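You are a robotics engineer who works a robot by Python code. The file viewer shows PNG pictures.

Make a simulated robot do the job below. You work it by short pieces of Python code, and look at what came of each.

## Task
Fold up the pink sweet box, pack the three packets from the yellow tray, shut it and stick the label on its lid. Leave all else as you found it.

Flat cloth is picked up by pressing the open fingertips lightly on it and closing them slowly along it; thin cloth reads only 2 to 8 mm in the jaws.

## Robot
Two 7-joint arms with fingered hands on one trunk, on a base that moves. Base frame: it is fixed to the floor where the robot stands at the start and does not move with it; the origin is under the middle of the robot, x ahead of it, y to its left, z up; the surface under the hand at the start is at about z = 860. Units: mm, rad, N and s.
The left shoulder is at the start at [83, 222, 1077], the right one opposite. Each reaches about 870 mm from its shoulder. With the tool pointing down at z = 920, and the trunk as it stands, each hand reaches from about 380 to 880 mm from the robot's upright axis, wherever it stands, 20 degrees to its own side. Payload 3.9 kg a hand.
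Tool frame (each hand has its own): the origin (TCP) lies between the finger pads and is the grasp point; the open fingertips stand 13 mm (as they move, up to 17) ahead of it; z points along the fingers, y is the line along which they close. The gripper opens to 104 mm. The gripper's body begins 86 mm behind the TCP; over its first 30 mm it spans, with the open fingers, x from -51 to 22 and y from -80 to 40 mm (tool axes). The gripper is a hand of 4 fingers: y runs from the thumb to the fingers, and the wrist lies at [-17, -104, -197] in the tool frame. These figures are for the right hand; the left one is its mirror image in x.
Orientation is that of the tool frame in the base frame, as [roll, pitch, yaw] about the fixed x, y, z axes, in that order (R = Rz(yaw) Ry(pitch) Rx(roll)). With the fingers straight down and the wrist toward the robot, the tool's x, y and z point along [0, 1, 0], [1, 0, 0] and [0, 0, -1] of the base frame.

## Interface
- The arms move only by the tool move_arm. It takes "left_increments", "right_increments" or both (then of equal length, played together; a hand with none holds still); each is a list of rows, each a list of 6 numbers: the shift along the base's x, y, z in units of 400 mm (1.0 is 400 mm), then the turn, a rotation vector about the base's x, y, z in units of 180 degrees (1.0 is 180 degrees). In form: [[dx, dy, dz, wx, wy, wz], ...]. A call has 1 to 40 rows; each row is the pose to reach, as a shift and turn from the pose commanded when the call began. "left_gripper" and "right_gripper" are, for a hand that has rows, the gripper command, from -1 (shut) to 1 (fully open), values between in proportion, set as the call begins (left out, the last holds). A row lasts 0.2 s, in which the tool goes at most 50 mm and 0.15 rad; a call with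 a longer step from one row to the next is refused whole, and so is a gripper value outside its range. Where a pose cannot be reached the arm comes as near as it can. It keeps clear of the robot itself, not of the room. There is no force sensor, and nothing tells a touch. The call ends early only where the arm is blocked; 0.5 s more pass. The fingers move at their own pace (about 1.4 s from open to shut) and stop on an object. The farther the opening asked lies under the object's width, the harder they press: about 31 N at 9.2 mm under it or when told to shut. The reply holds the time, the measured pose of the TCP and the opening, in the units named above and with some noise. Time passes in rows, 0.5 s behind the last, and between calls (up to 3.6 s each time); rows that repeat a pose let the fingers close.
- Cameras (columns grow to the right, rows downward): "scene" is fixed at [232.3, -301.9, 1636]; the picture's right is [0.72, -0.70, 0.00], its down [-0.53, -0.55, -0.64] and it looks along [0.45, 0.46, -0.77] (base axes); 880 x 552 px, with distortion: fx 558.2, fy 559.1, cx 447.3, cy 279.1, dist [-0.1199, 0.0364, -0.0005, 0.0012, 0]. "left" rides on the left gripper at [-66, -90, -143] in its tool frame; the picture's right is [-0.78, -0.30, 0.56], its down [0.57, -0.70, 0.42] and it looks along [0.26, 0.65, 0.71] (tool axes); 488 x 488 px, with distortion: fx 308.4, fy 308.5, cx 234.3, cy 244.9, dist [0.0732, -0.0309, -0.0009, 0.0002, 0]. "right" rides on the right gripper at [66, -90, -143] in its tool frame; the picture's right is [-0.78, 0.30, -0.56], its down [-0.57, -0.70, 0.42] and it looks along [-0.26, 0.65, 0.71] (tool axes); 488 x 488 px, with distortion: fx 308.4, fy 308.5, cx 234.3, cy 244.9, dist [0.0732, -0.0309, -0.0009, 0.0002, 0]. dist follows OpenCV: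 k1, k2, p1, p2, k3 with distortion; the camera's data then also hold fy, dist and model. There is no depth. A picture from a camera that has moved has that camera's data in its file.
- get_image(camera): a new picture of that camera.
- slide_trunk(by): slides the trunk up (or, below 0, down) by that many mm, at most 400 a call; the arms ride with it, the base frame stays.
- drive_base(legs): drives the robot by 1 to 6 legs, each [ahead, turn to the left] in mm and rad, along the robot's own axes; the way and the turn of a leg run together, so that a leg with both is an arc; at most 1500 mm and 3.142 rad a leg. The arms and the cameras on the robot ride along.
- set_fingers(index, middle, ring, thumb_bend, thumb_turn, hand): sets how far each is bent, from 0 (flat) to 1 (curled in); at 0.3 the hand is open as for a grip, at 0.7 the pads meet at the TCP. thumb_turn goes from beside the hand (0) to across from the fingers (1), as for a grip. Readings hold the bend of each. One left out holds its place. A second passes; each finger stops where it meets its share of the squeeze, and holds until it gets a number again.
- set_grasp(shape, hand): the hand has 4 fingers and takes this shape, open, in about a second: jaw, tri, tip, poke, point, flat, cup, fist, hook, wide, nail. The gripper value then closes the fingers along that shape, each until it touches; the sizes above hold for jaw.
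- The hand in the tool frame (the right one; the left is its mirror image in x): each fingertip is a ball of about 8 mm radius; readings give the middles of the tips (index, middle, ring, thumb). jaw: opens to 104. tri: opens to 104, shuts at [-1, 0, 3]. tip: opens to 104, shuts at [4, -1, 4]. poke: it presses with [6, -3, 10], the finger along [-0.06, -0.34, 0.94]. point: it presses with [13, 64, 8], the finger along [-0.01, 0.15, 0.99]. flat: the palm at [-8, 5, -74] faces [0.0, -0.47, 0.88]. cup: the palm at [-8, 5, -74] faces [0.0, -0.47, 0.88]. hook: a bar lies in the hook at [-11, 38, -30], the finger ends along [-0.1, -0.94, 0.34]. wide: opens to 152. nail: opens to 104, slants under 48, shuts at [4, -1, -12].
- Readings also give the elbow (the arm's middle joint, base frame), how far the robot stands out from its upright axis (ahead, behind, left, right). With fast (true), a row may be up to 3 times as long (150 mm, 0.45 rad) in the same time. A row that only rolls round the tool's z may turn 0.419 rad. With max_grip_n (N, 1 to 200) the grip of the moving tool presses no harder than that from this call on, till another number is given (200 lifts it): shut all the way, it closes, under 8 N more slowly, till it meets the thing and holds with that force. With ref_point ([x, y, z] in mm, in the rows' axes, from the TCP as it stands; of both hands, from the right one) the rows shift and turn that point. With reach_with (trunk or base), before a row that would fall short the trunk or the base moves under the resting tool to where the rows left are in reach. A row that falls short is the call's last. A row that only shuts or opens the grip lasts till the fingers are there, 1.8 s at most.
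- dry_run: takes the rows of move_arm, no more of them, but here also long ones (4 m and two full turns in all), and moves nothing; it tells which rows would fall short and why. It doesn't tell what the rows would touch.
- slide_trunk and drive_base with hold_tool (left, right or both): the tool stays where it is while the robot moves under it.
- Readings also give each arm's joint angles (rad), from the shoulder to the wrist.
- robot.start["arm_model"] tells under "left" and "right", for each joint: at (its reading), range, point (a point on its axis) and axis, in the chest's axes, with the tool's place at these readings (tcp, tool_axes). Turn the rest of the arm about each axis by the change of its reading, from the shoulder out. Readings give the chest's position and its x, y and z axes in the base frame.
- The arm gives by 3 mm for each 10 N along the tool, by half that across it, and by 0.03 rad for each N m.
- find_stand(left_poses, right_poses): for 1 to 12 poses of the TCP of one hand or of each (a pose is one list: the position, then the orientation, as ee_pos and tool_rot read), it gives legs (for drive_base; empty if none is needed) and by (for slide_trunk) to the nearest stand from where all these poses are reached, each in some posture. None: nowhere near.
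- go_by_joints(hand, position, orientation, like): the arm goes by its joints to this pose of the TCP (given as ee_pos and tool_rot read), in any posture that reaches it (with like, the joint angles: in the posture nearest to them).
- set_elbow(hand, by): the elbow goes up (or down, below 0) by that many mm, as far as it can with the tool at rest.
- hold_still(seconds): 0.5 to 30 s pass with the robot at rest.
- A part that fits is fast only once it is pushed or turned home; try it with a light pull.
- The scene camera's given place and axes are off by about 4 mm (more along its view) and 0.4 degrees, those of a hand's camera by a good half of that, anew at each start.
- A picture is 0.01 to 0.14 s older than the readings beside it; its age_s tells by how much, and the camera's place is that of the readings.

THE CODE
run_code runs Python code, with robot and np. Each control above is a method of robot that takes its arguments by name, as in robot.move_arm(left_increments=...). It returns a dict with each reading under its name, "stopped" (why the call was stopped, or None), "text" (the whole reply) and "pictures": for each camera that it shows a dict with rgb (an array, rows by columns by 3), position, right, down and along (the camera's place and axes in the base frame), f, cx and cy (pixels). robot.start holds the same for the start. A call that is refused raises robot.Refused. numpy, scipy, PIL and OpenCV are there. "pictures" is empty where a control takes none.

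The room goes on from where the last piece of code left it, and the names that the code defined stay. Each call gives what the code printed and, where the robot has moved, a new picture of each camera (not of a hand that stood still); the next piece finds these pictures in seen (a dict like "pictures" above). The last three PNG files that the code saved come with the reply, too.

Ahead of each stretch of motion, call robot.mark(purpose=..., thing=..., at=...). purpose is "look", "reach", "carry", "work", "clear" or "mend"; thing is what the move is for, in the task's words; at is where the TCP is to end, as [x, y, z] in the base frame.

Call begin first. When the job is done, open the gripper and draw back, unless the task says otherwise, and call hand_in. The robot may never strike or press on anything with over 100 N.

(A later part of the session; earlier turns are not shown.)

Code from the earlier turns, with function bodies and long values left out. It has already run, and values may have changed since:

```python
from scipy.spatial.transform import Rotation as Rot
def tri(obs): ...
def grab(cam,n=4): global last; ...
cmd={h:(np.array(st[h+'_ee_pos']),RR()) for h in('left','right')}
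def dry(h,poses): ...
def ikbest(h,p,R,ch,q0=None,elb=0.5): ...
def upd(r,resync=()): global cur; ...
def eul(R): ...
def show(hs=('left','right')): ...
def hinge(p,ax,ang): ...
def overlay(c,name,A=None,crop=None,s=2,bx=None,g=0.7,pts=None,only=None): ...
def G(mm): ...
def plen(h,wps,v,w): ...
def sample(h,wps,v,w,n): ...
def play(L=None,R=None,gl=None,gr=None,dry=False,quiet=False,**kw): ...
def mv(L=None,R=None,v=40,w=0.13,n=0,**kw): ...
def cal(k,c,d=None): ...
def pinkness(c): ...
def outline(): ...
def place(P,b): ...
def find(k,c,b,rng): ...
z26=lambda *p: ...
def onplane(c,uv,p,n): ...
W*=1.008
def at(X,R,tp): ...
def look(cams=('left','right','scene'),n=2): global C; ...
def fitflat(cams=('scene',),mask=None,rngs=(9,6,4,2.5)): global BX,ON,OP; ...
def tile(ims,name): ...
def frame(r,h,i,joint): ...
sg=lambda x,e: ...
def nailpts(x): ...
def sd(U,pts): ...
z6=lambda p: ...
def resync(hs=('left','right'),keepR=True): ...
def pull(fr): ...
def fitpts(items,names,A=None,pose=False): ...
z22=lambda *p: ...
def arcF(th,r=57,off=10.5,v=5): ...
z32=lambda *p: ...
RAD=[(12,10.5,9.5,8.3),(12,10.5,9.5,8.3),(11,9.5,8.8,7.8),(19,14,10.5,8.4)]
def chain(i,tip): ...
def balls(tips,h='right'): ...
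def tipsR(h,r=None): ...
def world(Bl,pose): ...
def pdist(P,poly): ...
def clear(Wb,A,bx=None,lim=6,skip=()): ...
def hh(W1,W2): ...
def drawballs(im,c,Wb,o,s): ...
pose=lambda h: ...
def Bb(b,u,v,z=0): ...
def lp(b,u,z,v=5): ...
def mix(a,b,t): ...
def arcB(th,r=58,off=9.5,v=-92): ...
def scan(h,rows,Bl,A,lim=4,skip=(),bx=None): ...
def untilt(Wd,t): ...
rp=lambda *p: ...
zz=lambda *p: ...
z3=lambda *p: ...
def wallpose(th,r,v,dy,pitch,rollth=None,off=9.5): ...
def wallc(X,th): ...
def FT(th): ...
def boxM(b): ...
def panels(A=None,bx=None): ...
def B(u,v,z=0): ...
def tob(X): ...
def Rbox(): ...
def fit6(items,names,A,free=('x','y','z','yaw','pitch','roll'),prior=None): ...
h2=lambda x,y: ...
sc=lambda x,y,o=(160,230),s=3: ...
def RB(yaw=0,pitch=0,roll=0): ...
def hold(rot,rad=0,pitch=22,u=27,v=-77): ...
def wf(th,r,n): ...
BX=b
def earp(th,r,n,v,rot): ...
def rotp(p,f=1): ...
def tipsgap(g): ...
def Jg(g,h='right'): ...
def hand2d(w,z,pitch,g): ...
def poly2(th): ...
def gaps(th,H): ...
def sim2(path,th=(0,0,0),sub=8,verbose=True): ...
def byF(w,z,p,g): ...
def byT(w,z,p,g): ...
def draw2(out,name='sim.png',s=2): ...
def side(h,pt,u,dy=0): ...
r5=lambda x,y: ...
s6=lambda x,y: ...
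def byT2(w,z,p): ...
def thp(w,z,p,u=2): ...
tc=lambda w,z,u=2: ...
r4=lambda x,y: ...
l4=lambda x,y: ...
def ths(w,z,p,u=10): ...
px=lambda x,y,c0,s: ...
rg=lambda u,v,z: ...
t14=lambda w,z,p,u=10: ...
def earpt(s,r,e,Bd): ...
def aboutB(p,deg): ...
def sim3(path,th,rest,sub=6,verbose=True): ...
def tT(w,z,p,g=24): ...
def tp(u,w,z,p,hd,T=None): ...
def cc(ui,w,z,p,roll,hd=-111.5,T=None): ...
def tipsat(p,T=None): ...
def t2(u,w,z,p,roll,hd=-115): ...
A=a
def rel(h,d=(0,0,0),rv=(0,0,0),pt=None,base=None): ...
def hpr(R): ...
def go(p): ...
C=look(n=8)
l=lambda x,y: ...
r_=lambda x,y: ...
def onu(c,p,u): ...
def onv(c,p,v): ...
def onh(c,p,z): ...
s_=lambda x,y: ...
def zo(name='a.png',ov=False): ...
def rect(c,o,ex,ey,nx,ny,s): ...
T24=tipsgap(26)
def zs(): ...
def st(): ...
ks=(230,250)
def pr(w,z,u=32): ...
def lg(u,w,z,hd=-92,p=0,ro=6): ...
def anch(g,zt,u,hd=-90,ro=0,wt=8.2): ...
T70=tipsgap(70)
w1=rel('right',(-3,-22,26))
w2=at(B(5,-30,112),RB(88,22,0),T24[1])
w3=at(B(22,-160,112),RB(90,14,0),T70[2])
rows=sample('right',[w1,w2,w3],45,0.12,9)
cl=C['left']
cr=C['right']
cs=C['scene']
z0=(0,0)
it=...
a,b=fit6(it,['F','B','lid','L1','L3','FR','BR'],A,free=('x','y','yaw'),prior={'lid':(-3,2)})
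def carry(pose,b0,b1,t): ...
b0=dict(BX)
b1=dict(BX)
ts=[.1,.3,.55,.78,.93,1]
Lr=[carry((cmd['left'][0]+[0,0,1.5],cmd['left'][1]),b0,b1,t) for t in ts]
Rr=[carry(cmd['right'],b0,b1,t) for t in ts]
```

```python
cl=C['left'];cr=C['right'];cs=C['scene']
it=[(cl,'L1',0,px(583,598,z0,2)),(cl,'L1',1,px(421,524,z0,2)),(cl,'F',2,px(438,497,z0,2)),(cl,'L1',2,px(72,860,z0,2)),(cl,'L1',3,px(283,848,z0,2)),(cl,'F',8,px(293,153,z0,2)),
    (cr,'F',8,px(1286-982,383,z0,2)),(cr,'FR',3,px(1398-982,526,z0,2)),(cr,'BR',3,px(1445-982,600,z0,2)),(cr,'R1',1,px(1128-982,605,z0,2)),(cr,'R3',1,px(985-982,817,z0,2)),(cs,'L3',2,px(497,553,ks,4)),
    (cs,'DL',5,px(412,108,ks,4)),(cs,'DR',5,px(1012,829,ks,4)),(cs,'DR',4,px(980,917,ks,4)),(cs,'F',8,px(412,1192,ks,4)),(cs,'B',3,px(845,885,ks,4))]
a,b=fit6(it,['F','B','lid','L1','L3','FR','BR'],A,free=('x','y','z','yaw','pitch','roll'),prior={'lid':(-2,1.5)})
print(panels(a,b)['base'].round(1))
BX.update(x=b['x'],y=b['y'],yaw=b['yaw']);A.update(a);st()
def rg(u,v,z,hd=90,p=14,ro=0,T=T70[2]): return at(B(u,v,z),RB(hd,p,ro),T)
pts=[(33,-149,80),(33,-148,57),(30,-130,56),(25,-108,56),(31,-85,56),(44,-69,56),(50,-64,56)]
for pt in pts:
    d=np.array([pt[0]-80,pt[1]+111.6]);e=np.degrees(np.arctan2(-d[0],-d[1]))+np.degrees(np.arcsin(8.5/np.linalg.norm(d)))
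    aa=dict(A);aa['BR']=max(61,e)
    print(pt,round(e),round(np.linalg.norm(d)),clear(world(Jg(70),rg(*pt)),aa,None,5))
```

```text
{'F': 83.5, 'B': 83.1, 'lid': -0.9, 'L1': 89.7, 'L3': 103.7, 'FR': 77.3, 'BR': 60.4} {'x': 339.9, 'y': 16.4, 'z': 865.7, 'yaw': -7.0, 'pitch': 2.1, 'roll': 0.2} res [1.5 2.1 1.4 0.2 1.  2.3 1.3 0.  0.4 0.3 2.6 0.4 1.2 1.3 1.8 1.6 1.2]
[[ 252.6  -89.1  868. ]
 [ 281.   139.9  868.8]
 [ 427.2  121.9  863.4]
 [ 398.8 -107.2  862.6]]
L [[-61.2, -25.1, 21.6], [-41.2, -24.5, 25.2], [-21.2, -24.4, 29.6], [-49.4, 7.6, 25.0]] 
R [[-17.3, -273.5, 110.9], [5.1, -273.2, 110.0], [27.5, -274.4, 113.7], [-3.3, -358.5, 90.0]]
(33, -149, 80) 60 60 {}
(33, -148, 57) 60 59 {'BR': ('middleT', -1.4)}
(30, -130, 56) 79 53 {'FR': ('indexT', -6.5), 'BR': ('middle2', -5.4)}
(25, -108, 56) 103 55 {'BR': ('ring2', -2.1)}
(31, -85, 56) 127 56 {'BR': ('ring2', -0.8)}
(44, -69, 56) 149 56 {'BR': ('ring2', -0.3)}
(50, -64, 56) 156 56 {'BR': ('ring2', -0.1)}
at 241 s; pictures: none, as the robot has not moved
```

```python
wp=[rg(33,-159,80),rg(33,-158,57),rg(31,-135,56),rg(25,-108,56),rg(31,-85,56),rg(44,-69,56),rg(50,-64,56)]
back=[rg(36,-76,66),rg(28,-88,88),rg(32,-100,100,p=8)]
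rows=sample('right',wp,22,0.12,9)+[wp[-1]]+sample('right',[wp[-1]],22,0.12,1)[:0]+back
robot.mark(purpose='work',thing='pink sweet box: fold the right back ear in',at=[float(x) for x in wp[-1][0].round()])
if play(R=rows,dry=True):
    play(L=[rel('left',(0,0,-2)),rel('left',(0,0,-4))],R=rows)
look(n=3)
tile([overlay(C['left'],None,A,s=2,only=['L1','L2','F','FR']),overlay(C['right'],None,A,s=2,g=1.2,only=['B','F','FR','BR','R1','L3'])],'a.png')
overlay(C['scene'],'c.png',A,crop=(230,250,550,552),s=4,only=['B','lid','DL','DR','F','R1','FR','BR','L3'])
```

```text
every row is in reach
t 244.3 stopped None chest [-176.1, -0.2, 1221.6]
left [304.3, 133.1, 885.7] err [ 0.6 -1.3 -1.2] [0.004 0.009 0.008] gap 22.6 jaw q [0.54, 1.03, -0.7, 2.01, 1.59, -1.16, -0.98]
    tips [[-8.9, 21.4, 3.4], [11.1, 19.0, 2.8], [31.9, 17.4, 0.2], [0.0, -12.1, 2.6]] bend [0.61, 0.62, 0.64, 0.63, 1.0]
    base [[292.3, 113.5, 881.4], [312.2, 112.5, 883.9], [332.7, 110.5, 888.5], [306.6, 145.0, 883.1]]
right [323.1, -123.2, 959.1] err [2.2 2.6 0.4] [ 0.004 -0.001 -0.005] gap 73.5 jaw q [0.55, 1.05, -0.62, 1.68, -1.31, 1.12, 2.09]
    tips [[11.4, 43.2, 3.5], [-11.0, 42.7, 4.3], [-33.6, 42.5, -0.4], [-0.4, -44.7, 2.8]] bend [0.43, 0.43, 0.43, 0.41, 0.99]
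    base [[317.3, -78.8, 961.8], [339.5, -82.1, 961.0], [361.8, -85.8, 965.6], [317.9, -166.7, 949.9]]
at 244 s; pictures: scene, right, left, a.png, c.png
```

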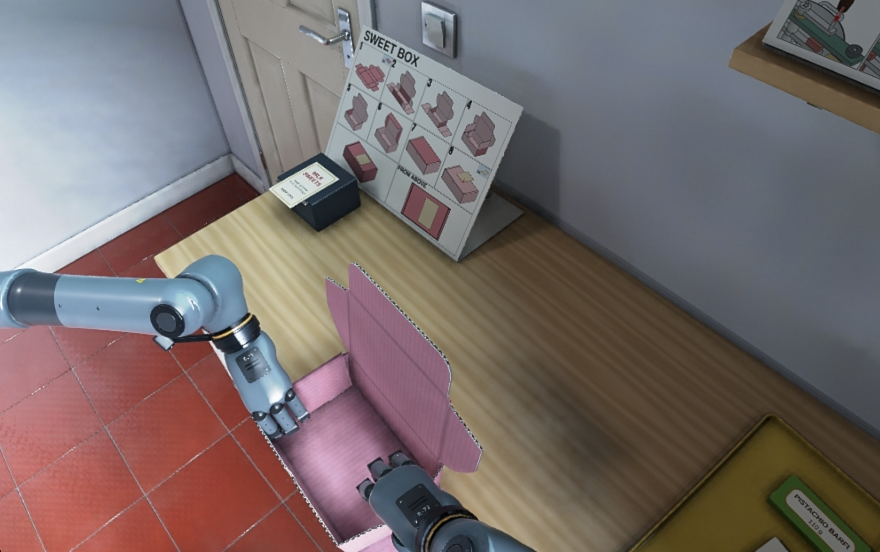

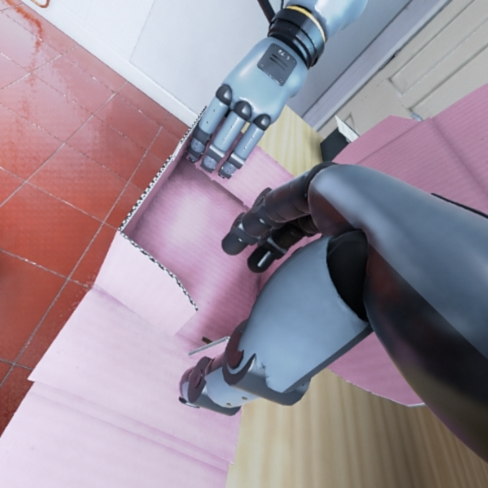

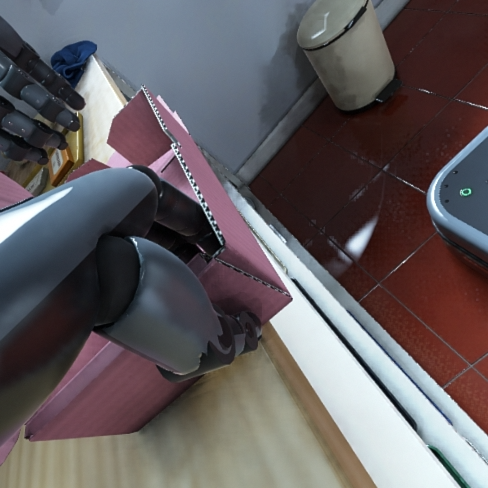

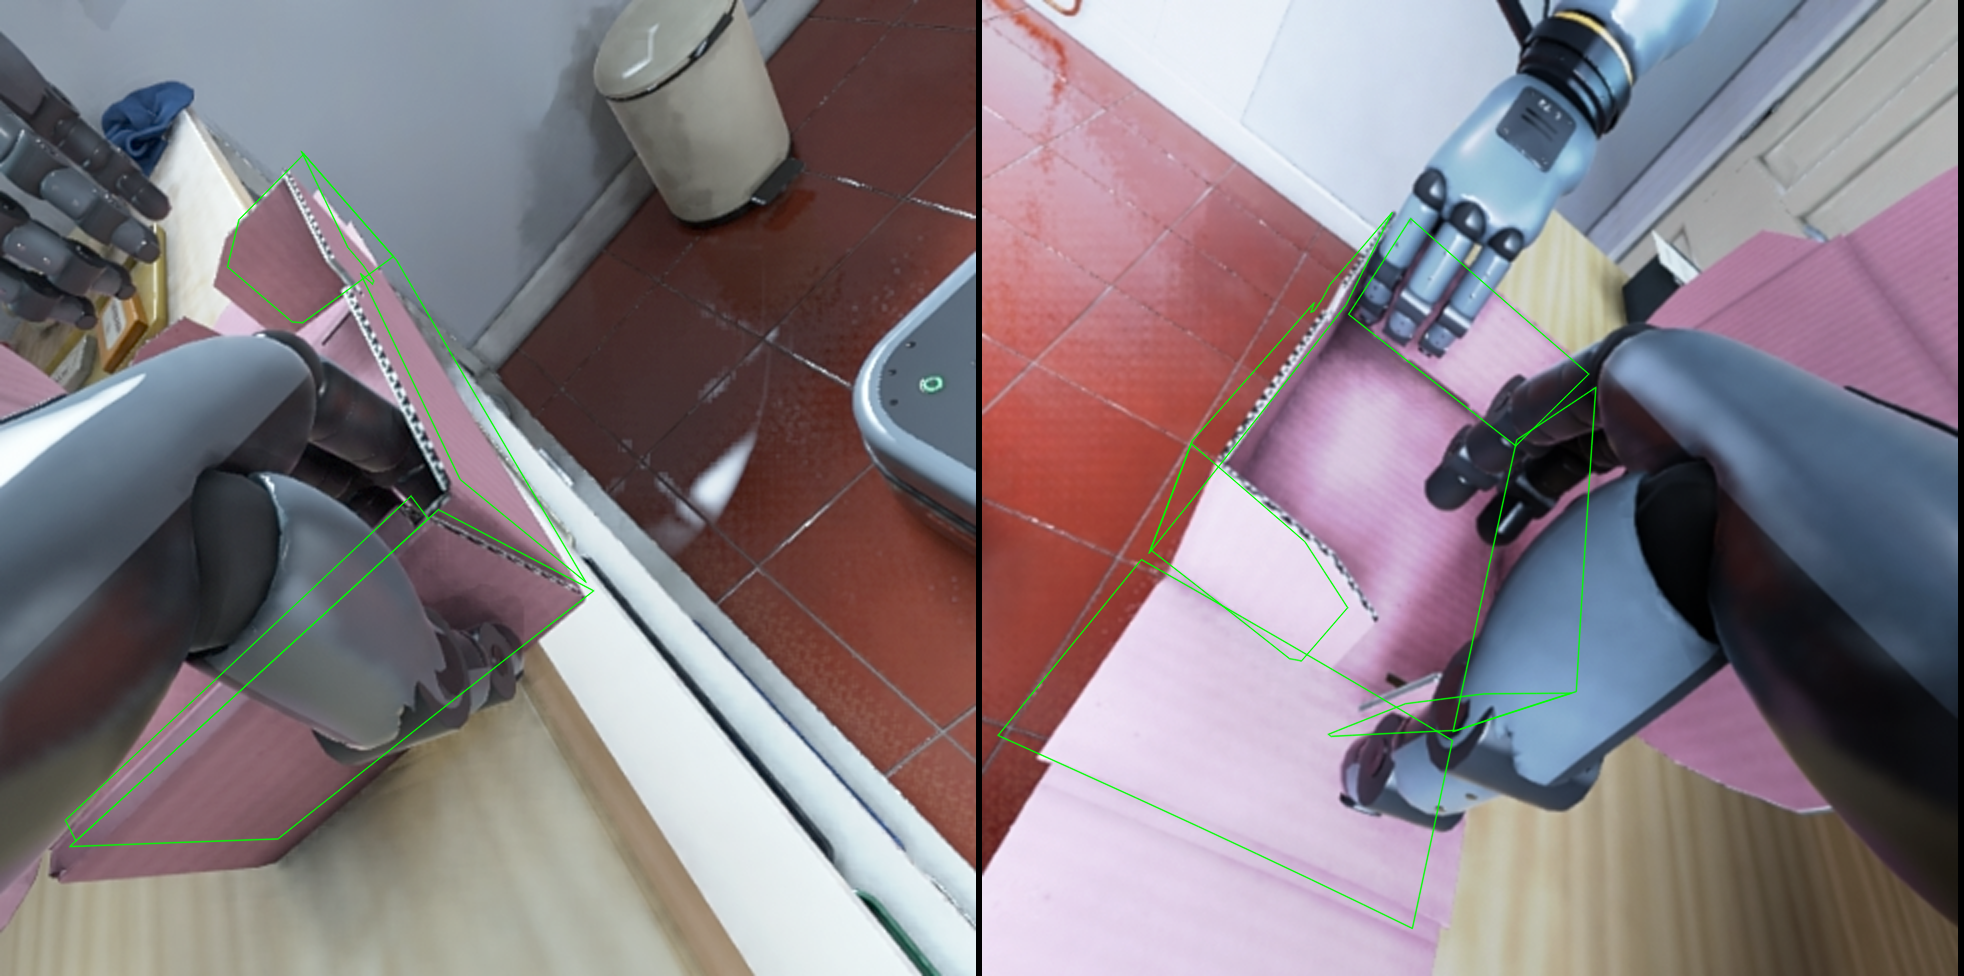

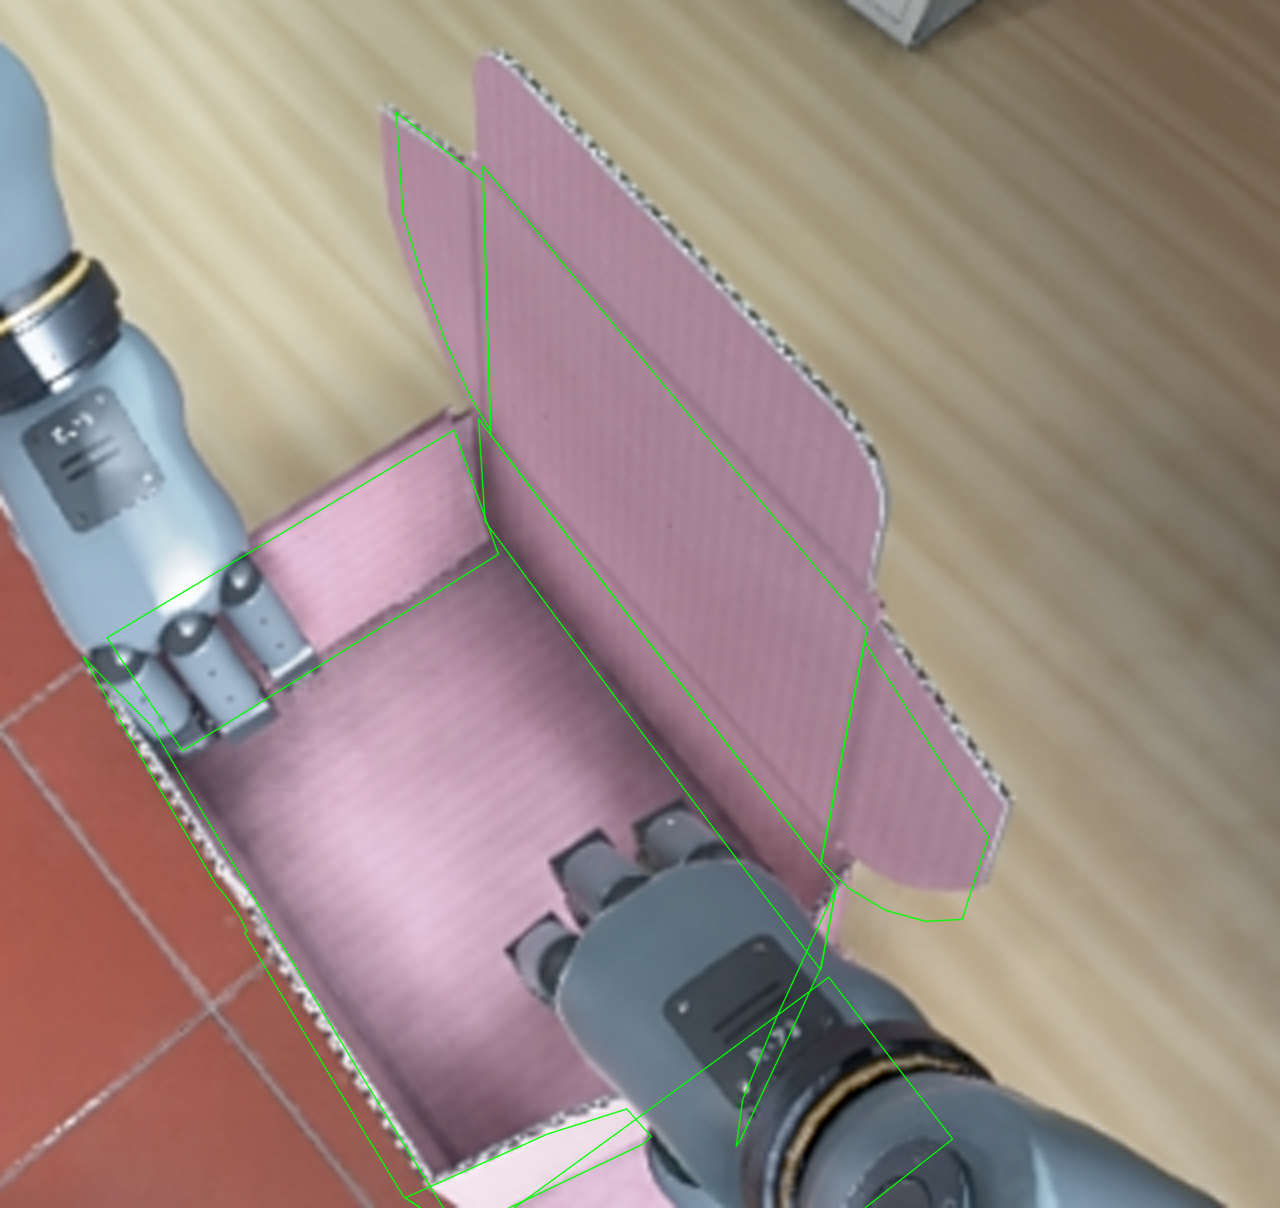

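```python
C['right']=cal('right',grab('right',5));cl=C['left'];cr=C['right'];cs=C['scene']
overlay(cr,'a.png',None,crop=(20,200,280,420),s=7,g=2.0)
overlay(cl,'b.png',None,crop=(70,70,220,200),s=8,g=0.8)
```

```text
at 244 s; pictures: a.png, b.png
```

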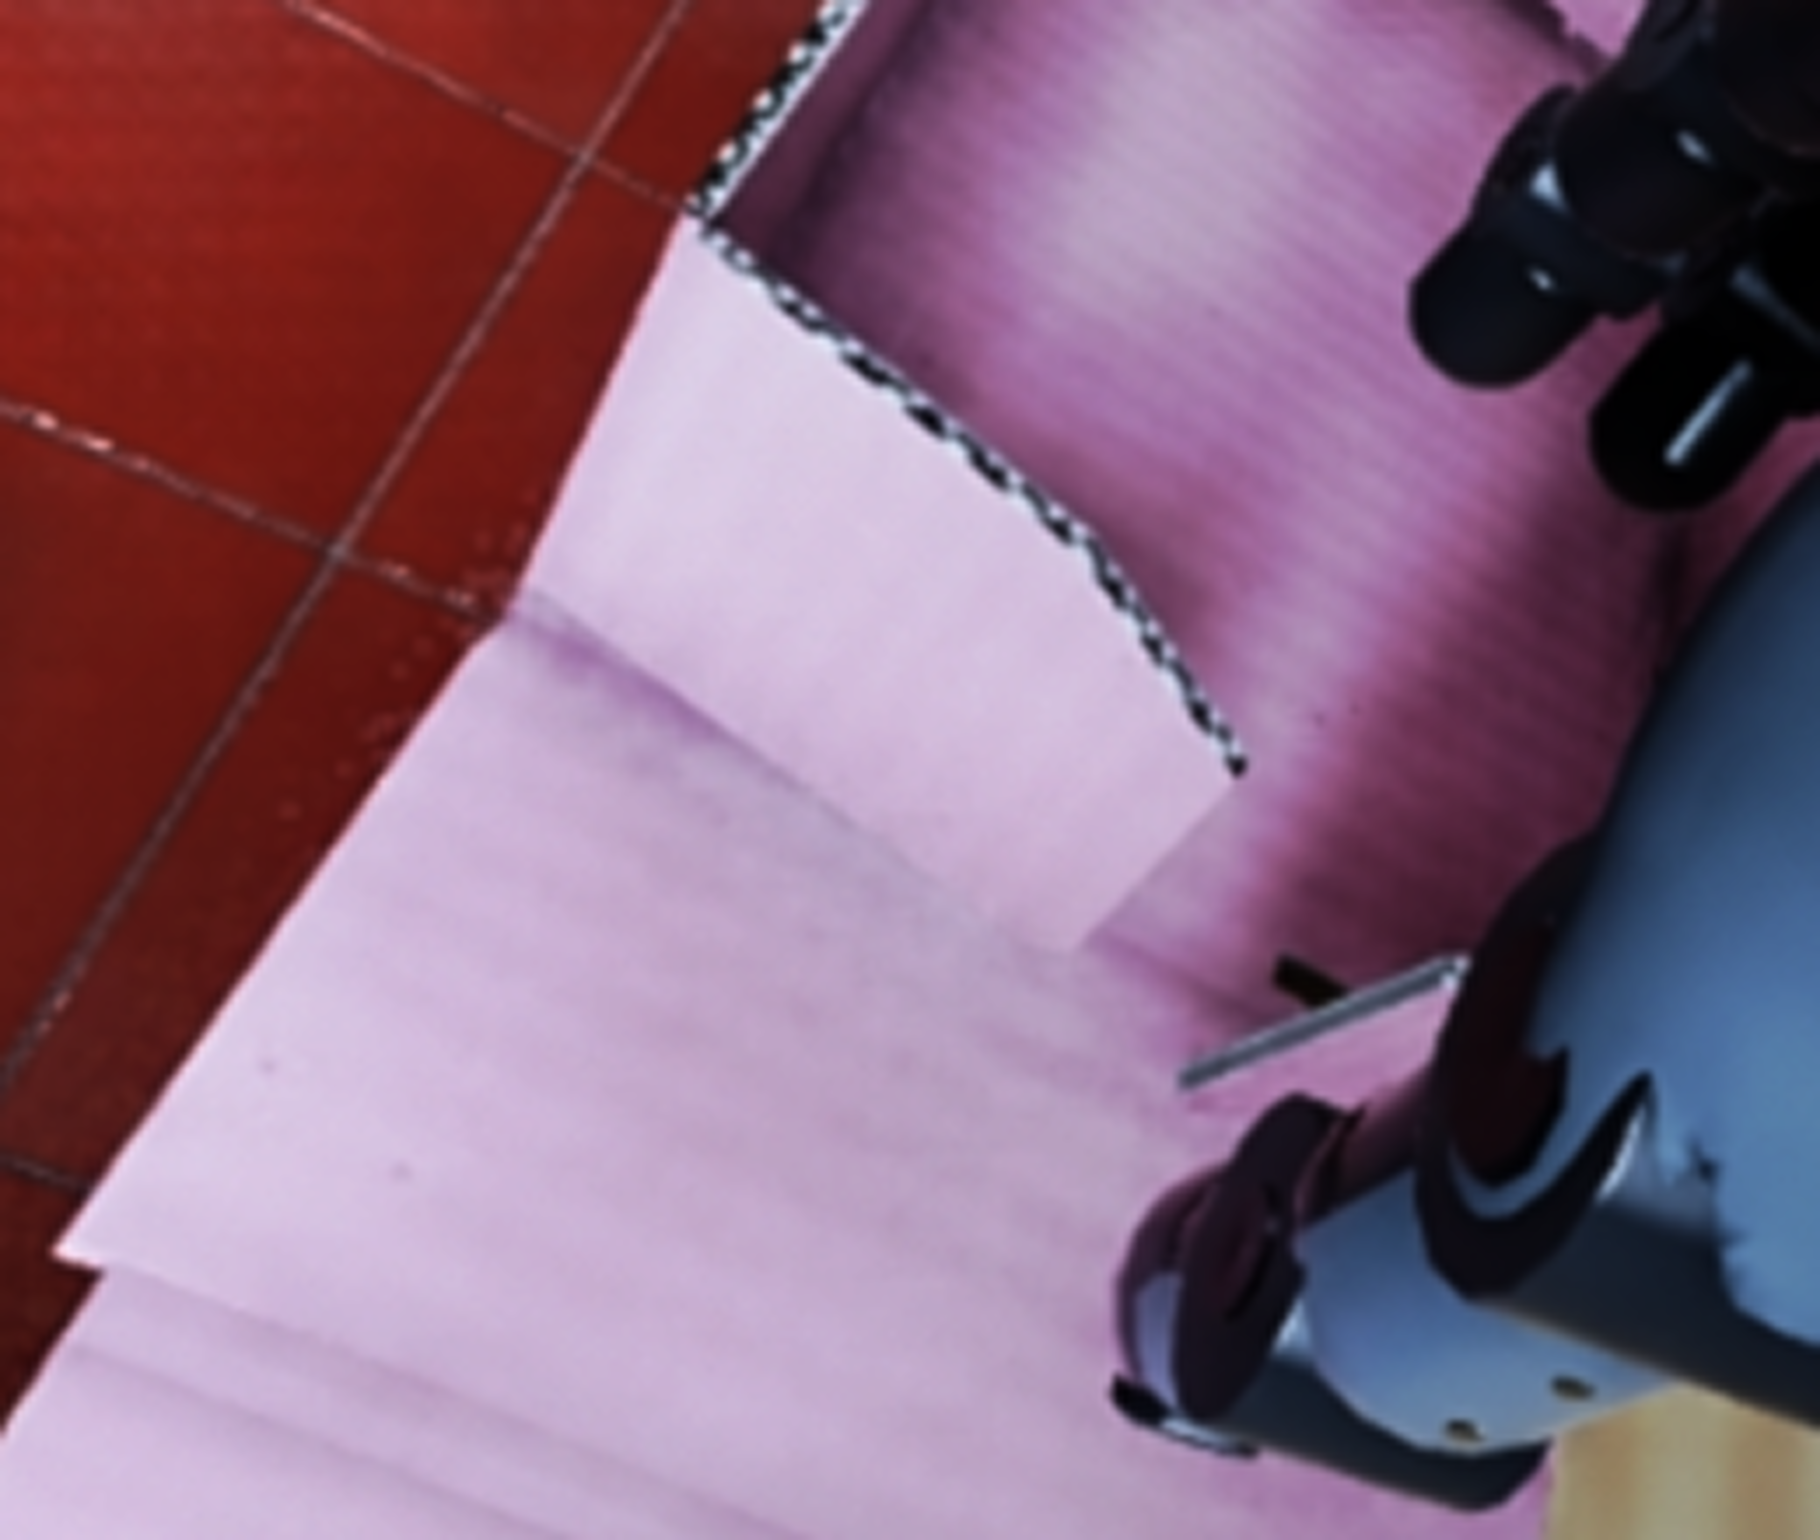

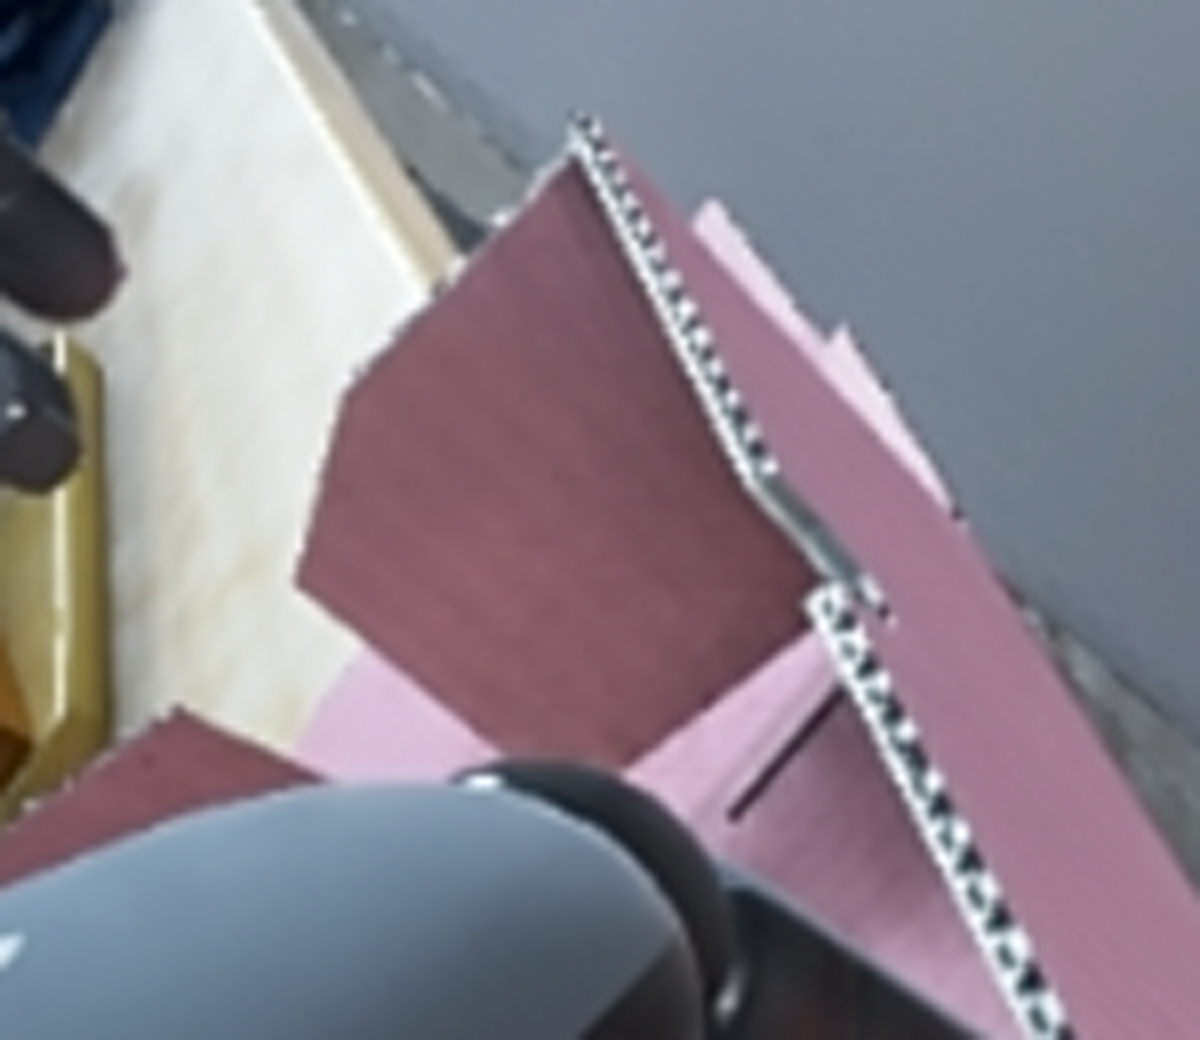

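```python
kr2=(20,200);kl2=(70,70)
itr=[(cr,'F',8,px(697,208,kr2,7)),(cr,'FR',3,px(1240,768,kr2,7)),(cr,'FR',4,px(1085,540,kr2,7)),(cr,'FR',2,px(1080,950,kr2,7)),(cr,'BR',3,px(1452,968,kr2,7)),(cr,'BR',2,px(1183,1083,kr2,7)),(cr,'R1',1,px(55,1250,kr2,7)),(cr,'slotR1',0,px(1285,958,kr2,7))]
itl=[(cl,'F',8,px(580,125,kl2,8)),(cl,'FR',3,px(297,582,kl2,8)),(cl,'FR',4,px(343,395,kl2,8)),(cl,'BR',3,px(177,708,kl2,8)),(cl,'R1',1,px(842,325,kl2,8)),(cl,'L1',0,px(584,599,z0,2)),(cl,'L1',2,px(55,882,z0,2)),(cl,'L1',3,px(277,864,z0,2)),(cl,'F',2,px(447,491,z0,2))]
its=[(cs,'DL',5,px(382,105,ks,4)),(cs,'DR',5,px(1012,798,ks,4)),(cs,'DR',4,px(988,882,ks,4)),(cs,'F',8,px(433,1183,ks,4)),(cs,'B',3,px(851,862,ks,4))]
a,b=fit6(itr[:-1]+itl+its,['F','B','lid','L1','FR','BR'],A,free=('x','y','z','yaw','pitch','roll'),prior={'lid':(-2,1.5)})
BX.update(x=b['x'],y=b['y'],yaw=b['yaw']);A.update(a);st()
o=panels(a,b)
print(tob(o['FR'][2:4]).round(1),tob(o['BR'][2:4]).round(1))
for nm,i,j in(('FR',1,1),('BR',4,3)):
    print(nm,tob(tri([(cr,itr[i][3]),(cl,itl[j][3])])[0] if isinstance(tri([(cr,itr[i][3]),(cl,itl[j][3])]),tuple) else tri([(cr,itr[i][3]),(cl,itl[j][3])])).round(1))
print('r only',onh(cr,itr[3][3],14).round(1),onh(cr,itr[5][3],14).round(1))
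```

```text
{'F': 83.2, 'B': 82.5, 'lid': 0.4, 'L1': 87.2, 'FR': 77.4, 'BR': 70.1} {'x': 347.7, 'y': 17.7, 'z': 862.4, 'yaw': -5.3, 'pitch': -0.1, 'roll': 0.0} res [1.  0.3 1.9 1.  1.2 1.3 2.9 1.2 0.6 0.5 1.3 1.7 0.7 1.7 4.2 1.  2.8 0.9
 1.2 1.7 2.6]
L [[-64.0, -25.2, 19.0], [-44.1, -24.4, 21.5], [-23.5, -24.4, 26.1], [-52.7, 7.5, 20.7]] 
R [[-21.4, -214.4, 99.4], [1.0, -215.5, 98.6], [23.6, -217.2, 103.2], [-12.6, -301.8, 87.5]]
[[  -6.7 -126.9   14.5]
 [ -11.9 -126.9   57.6]] [[   9.3 -135.5   14.9]
 [  14.9 -135.5   58.1]]
FR [[ -11.6 -126.8   57.4]]
BR [[  15.7 -134.6   57.4]]
r only [  -5.8 -126.9   14. ] [  10.8 -134.8   14. ]
at 244 s; pictures: none, as the robot has not moved
```

```python
print(RAD)
rows=[rg(33,-125,98,p=10),rg(34,-148,84,p=14),rg(34,-151,66),rg(33,-149,57)]
robot.mark(purpose='mend',thing='pink sweet box: fold the right back ear further in',at=[float(x) for x in rg(52,-63,56)[0].round()])
play(L=[cmd['left']],R=rows,gl=0,max_grip_n=22)
look(n=2);st()
tile([overlay(C['left'],None,A,s=2,only=['L1','L2','F','FR']),overlay(C['right'],None,A,s=2,g=1.2,only=['B','F','FR','BR','R1','L3'])],'a.png')
```

```text
[(12, 10.5, 9.5, 8.3), (12, 10.5, 9.5, 8.3), (11, 9.5, 8.8, 7.8), (19, 14, 10.5, 8.4)]
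t 245.6 stopped None chest [-177.9, 0.5, 1222.6]
left [302.8, 133.3, 886.1] err [-0.9 -1.1 -0.8] [0.004 0.007 0.008] gap 19.6 jaw q [0.54, 1.03, -0.7, 2.01, 1.59, -1.16, -0.98]
    tips [[-9.1, 19.4, 2.9], [10.1, 18.2, 3.0], [31.5, 15.6, -0.3], [-0.3, -11.0, 2.2]] bend [0.62, 0.63, 0.65, 0.65, 1.0]
    base [[290.9, 115.7, 882.3], [309.9, 113.6, 884.0], [331.0, 112.6, 889.4], [304.6, 144.2, 883.9]]
right [331.3, -174.0, 910.9] err [ 1.7 -0.8 -0.3] [ 0.     0.002 -0.004] gap 73.5 jaw q [0.41, 1.02, -0.56, 1.51, -1.17, 1.15, 1.76]
    tips [[11.4, 43.2, 3.5], [-11.0, 42.7, 4.3], [-33.6, 42.5, -0.4], [-0.4, -44.7, 2.8]] bend [0.43, 0.43, 0.43, 0.41, 0.99]
    base [[324.1, -130.3, 918.0], [346.4, -132.8, 917.0], [368.7, -136.3, 921.5], [327.6, -216.5, 897.4]]
L [[-65.6, -23.1, 19.9], [-46.5, -23.4, 21.6], [-25.4, -22.5, 27.0], [-54.6, 6.5, 21.5]] 
R [[-9.9, -265.0, 55.6], [12.5, -265.4, 54.6], [35.1, -266.8, 59.1], [1.5, -350.5, 35.0]]
at 246 s; pictures: scene, right, a.png
```

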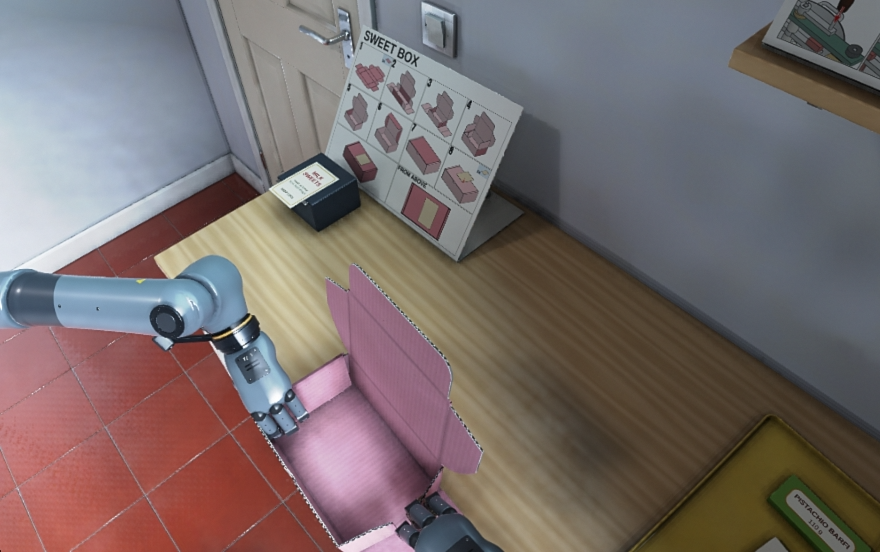

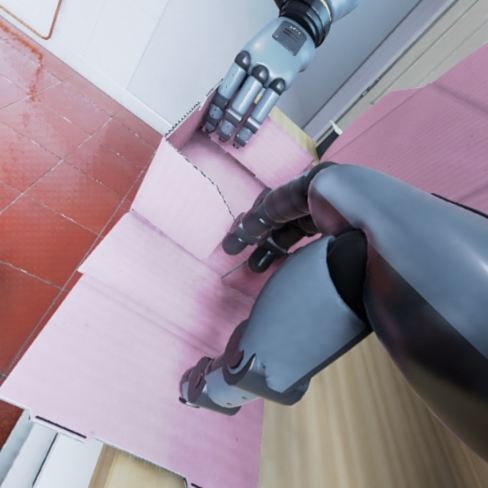

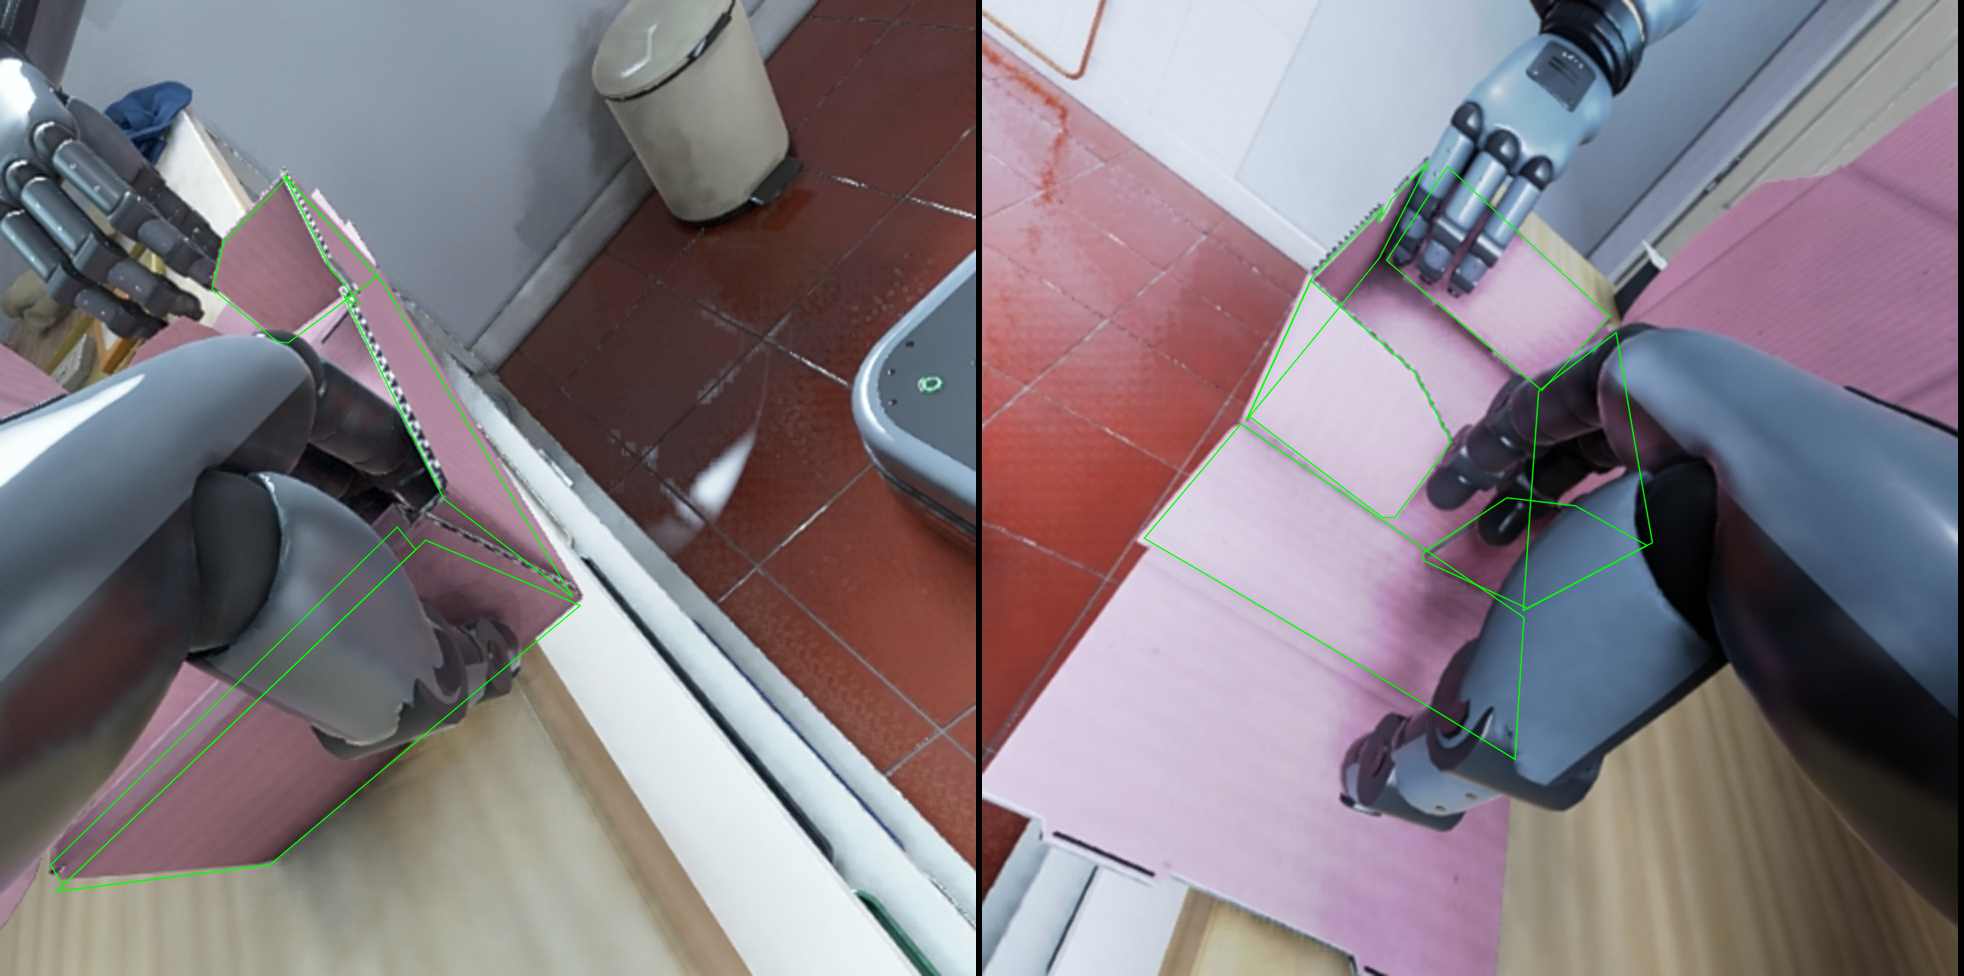

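```python
wp=[rg(31,-133,56),rg(25,-108,56),rg(31,-85,56),rg(44,-68,56),rg(54,-61,56)]
def ep(u,w,z,p=0,ro=0,hd=90): return (B(u,-(W+w),z),RB(hd,p,ro))
back=[rg(38,-74,66),rg(30,-84,88,p=8),ep(0,0,92,2)]
rows=sample('right',wp,22,0.12,7)+[wp[-1]]+back
scan('right',back[1:],Jg(70),A,lim=6)
play(R=rows);show(['left'])
look(n=4);cl=C['left'];cr=C['right'];cs=C['scene']
overlay(cr,'a.png',None,crop=(20,200,280,420),s=7,g=2.0)
overlay(cl,'b.png',None,crop=(70,70,220,200),s=8,g=0.8)
tile([overlay(C['left'],None,A,s=2,only=['L1','L2','F','FR']),overlay(C['scene'],None,A,crop=(230,250,550,552),s=3,only=['B','lid','DL','DR','F','R1','FR','BR','L3'])],'c.png')
```

```text
t 248.8 stopped None chest [-177.4, 0.0, 1220.5]
right [338.1, -98.1, 954.7] err [ 1.  -0.9  0.3] [ 0.004 -0.008 -0.003] gap 73.5 jaw q [0.72, 0.98, -0.73, 1.61, -1.42, 1.16, 2.18]
    tips [[11.4, 43.2, 3.5], [-11.0, 42.7, 4.3], [-33.6, 42.5, -0.4], [-0.4, -44.7, 2.8]] bend [0.43, 0.43, 0.43, 0.41, 0.99]
    base [[330.9, -53.9, 952.8], [353.2, -56.5, 952.2], [375.6, -59.0, 957.1], [334.3, -142.5, 950.1]]
t 248.8 stopped None chest [-177.4, 0.0, 1220.5]
left [302.8, 133.4, 886.0] err [-0.9 -1.  -0.9] [0.004 0.009 0.008] gap 18.7 jaw q [0.54, 1.03, -0.7, 2.01, 1.59, -1.16, -0.97]
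    tips [[-7.9, 18.7, 2.8], [11.3, 17.4, 2.4], [31.3, 14.0, -0.6], [-0.3, -11.0, 2.2]] bend [0.62, 0.64, 0.66, 0.65, 1.0]
    base [[292.1, 116.3, 882.4], [311.2, 114.3, 884.6], [331.1, 114.3, 889.5], [304.6, 144.3, 883.8]]
at 249 s; pictures: scene, right, a.png, b.png, c.png
```

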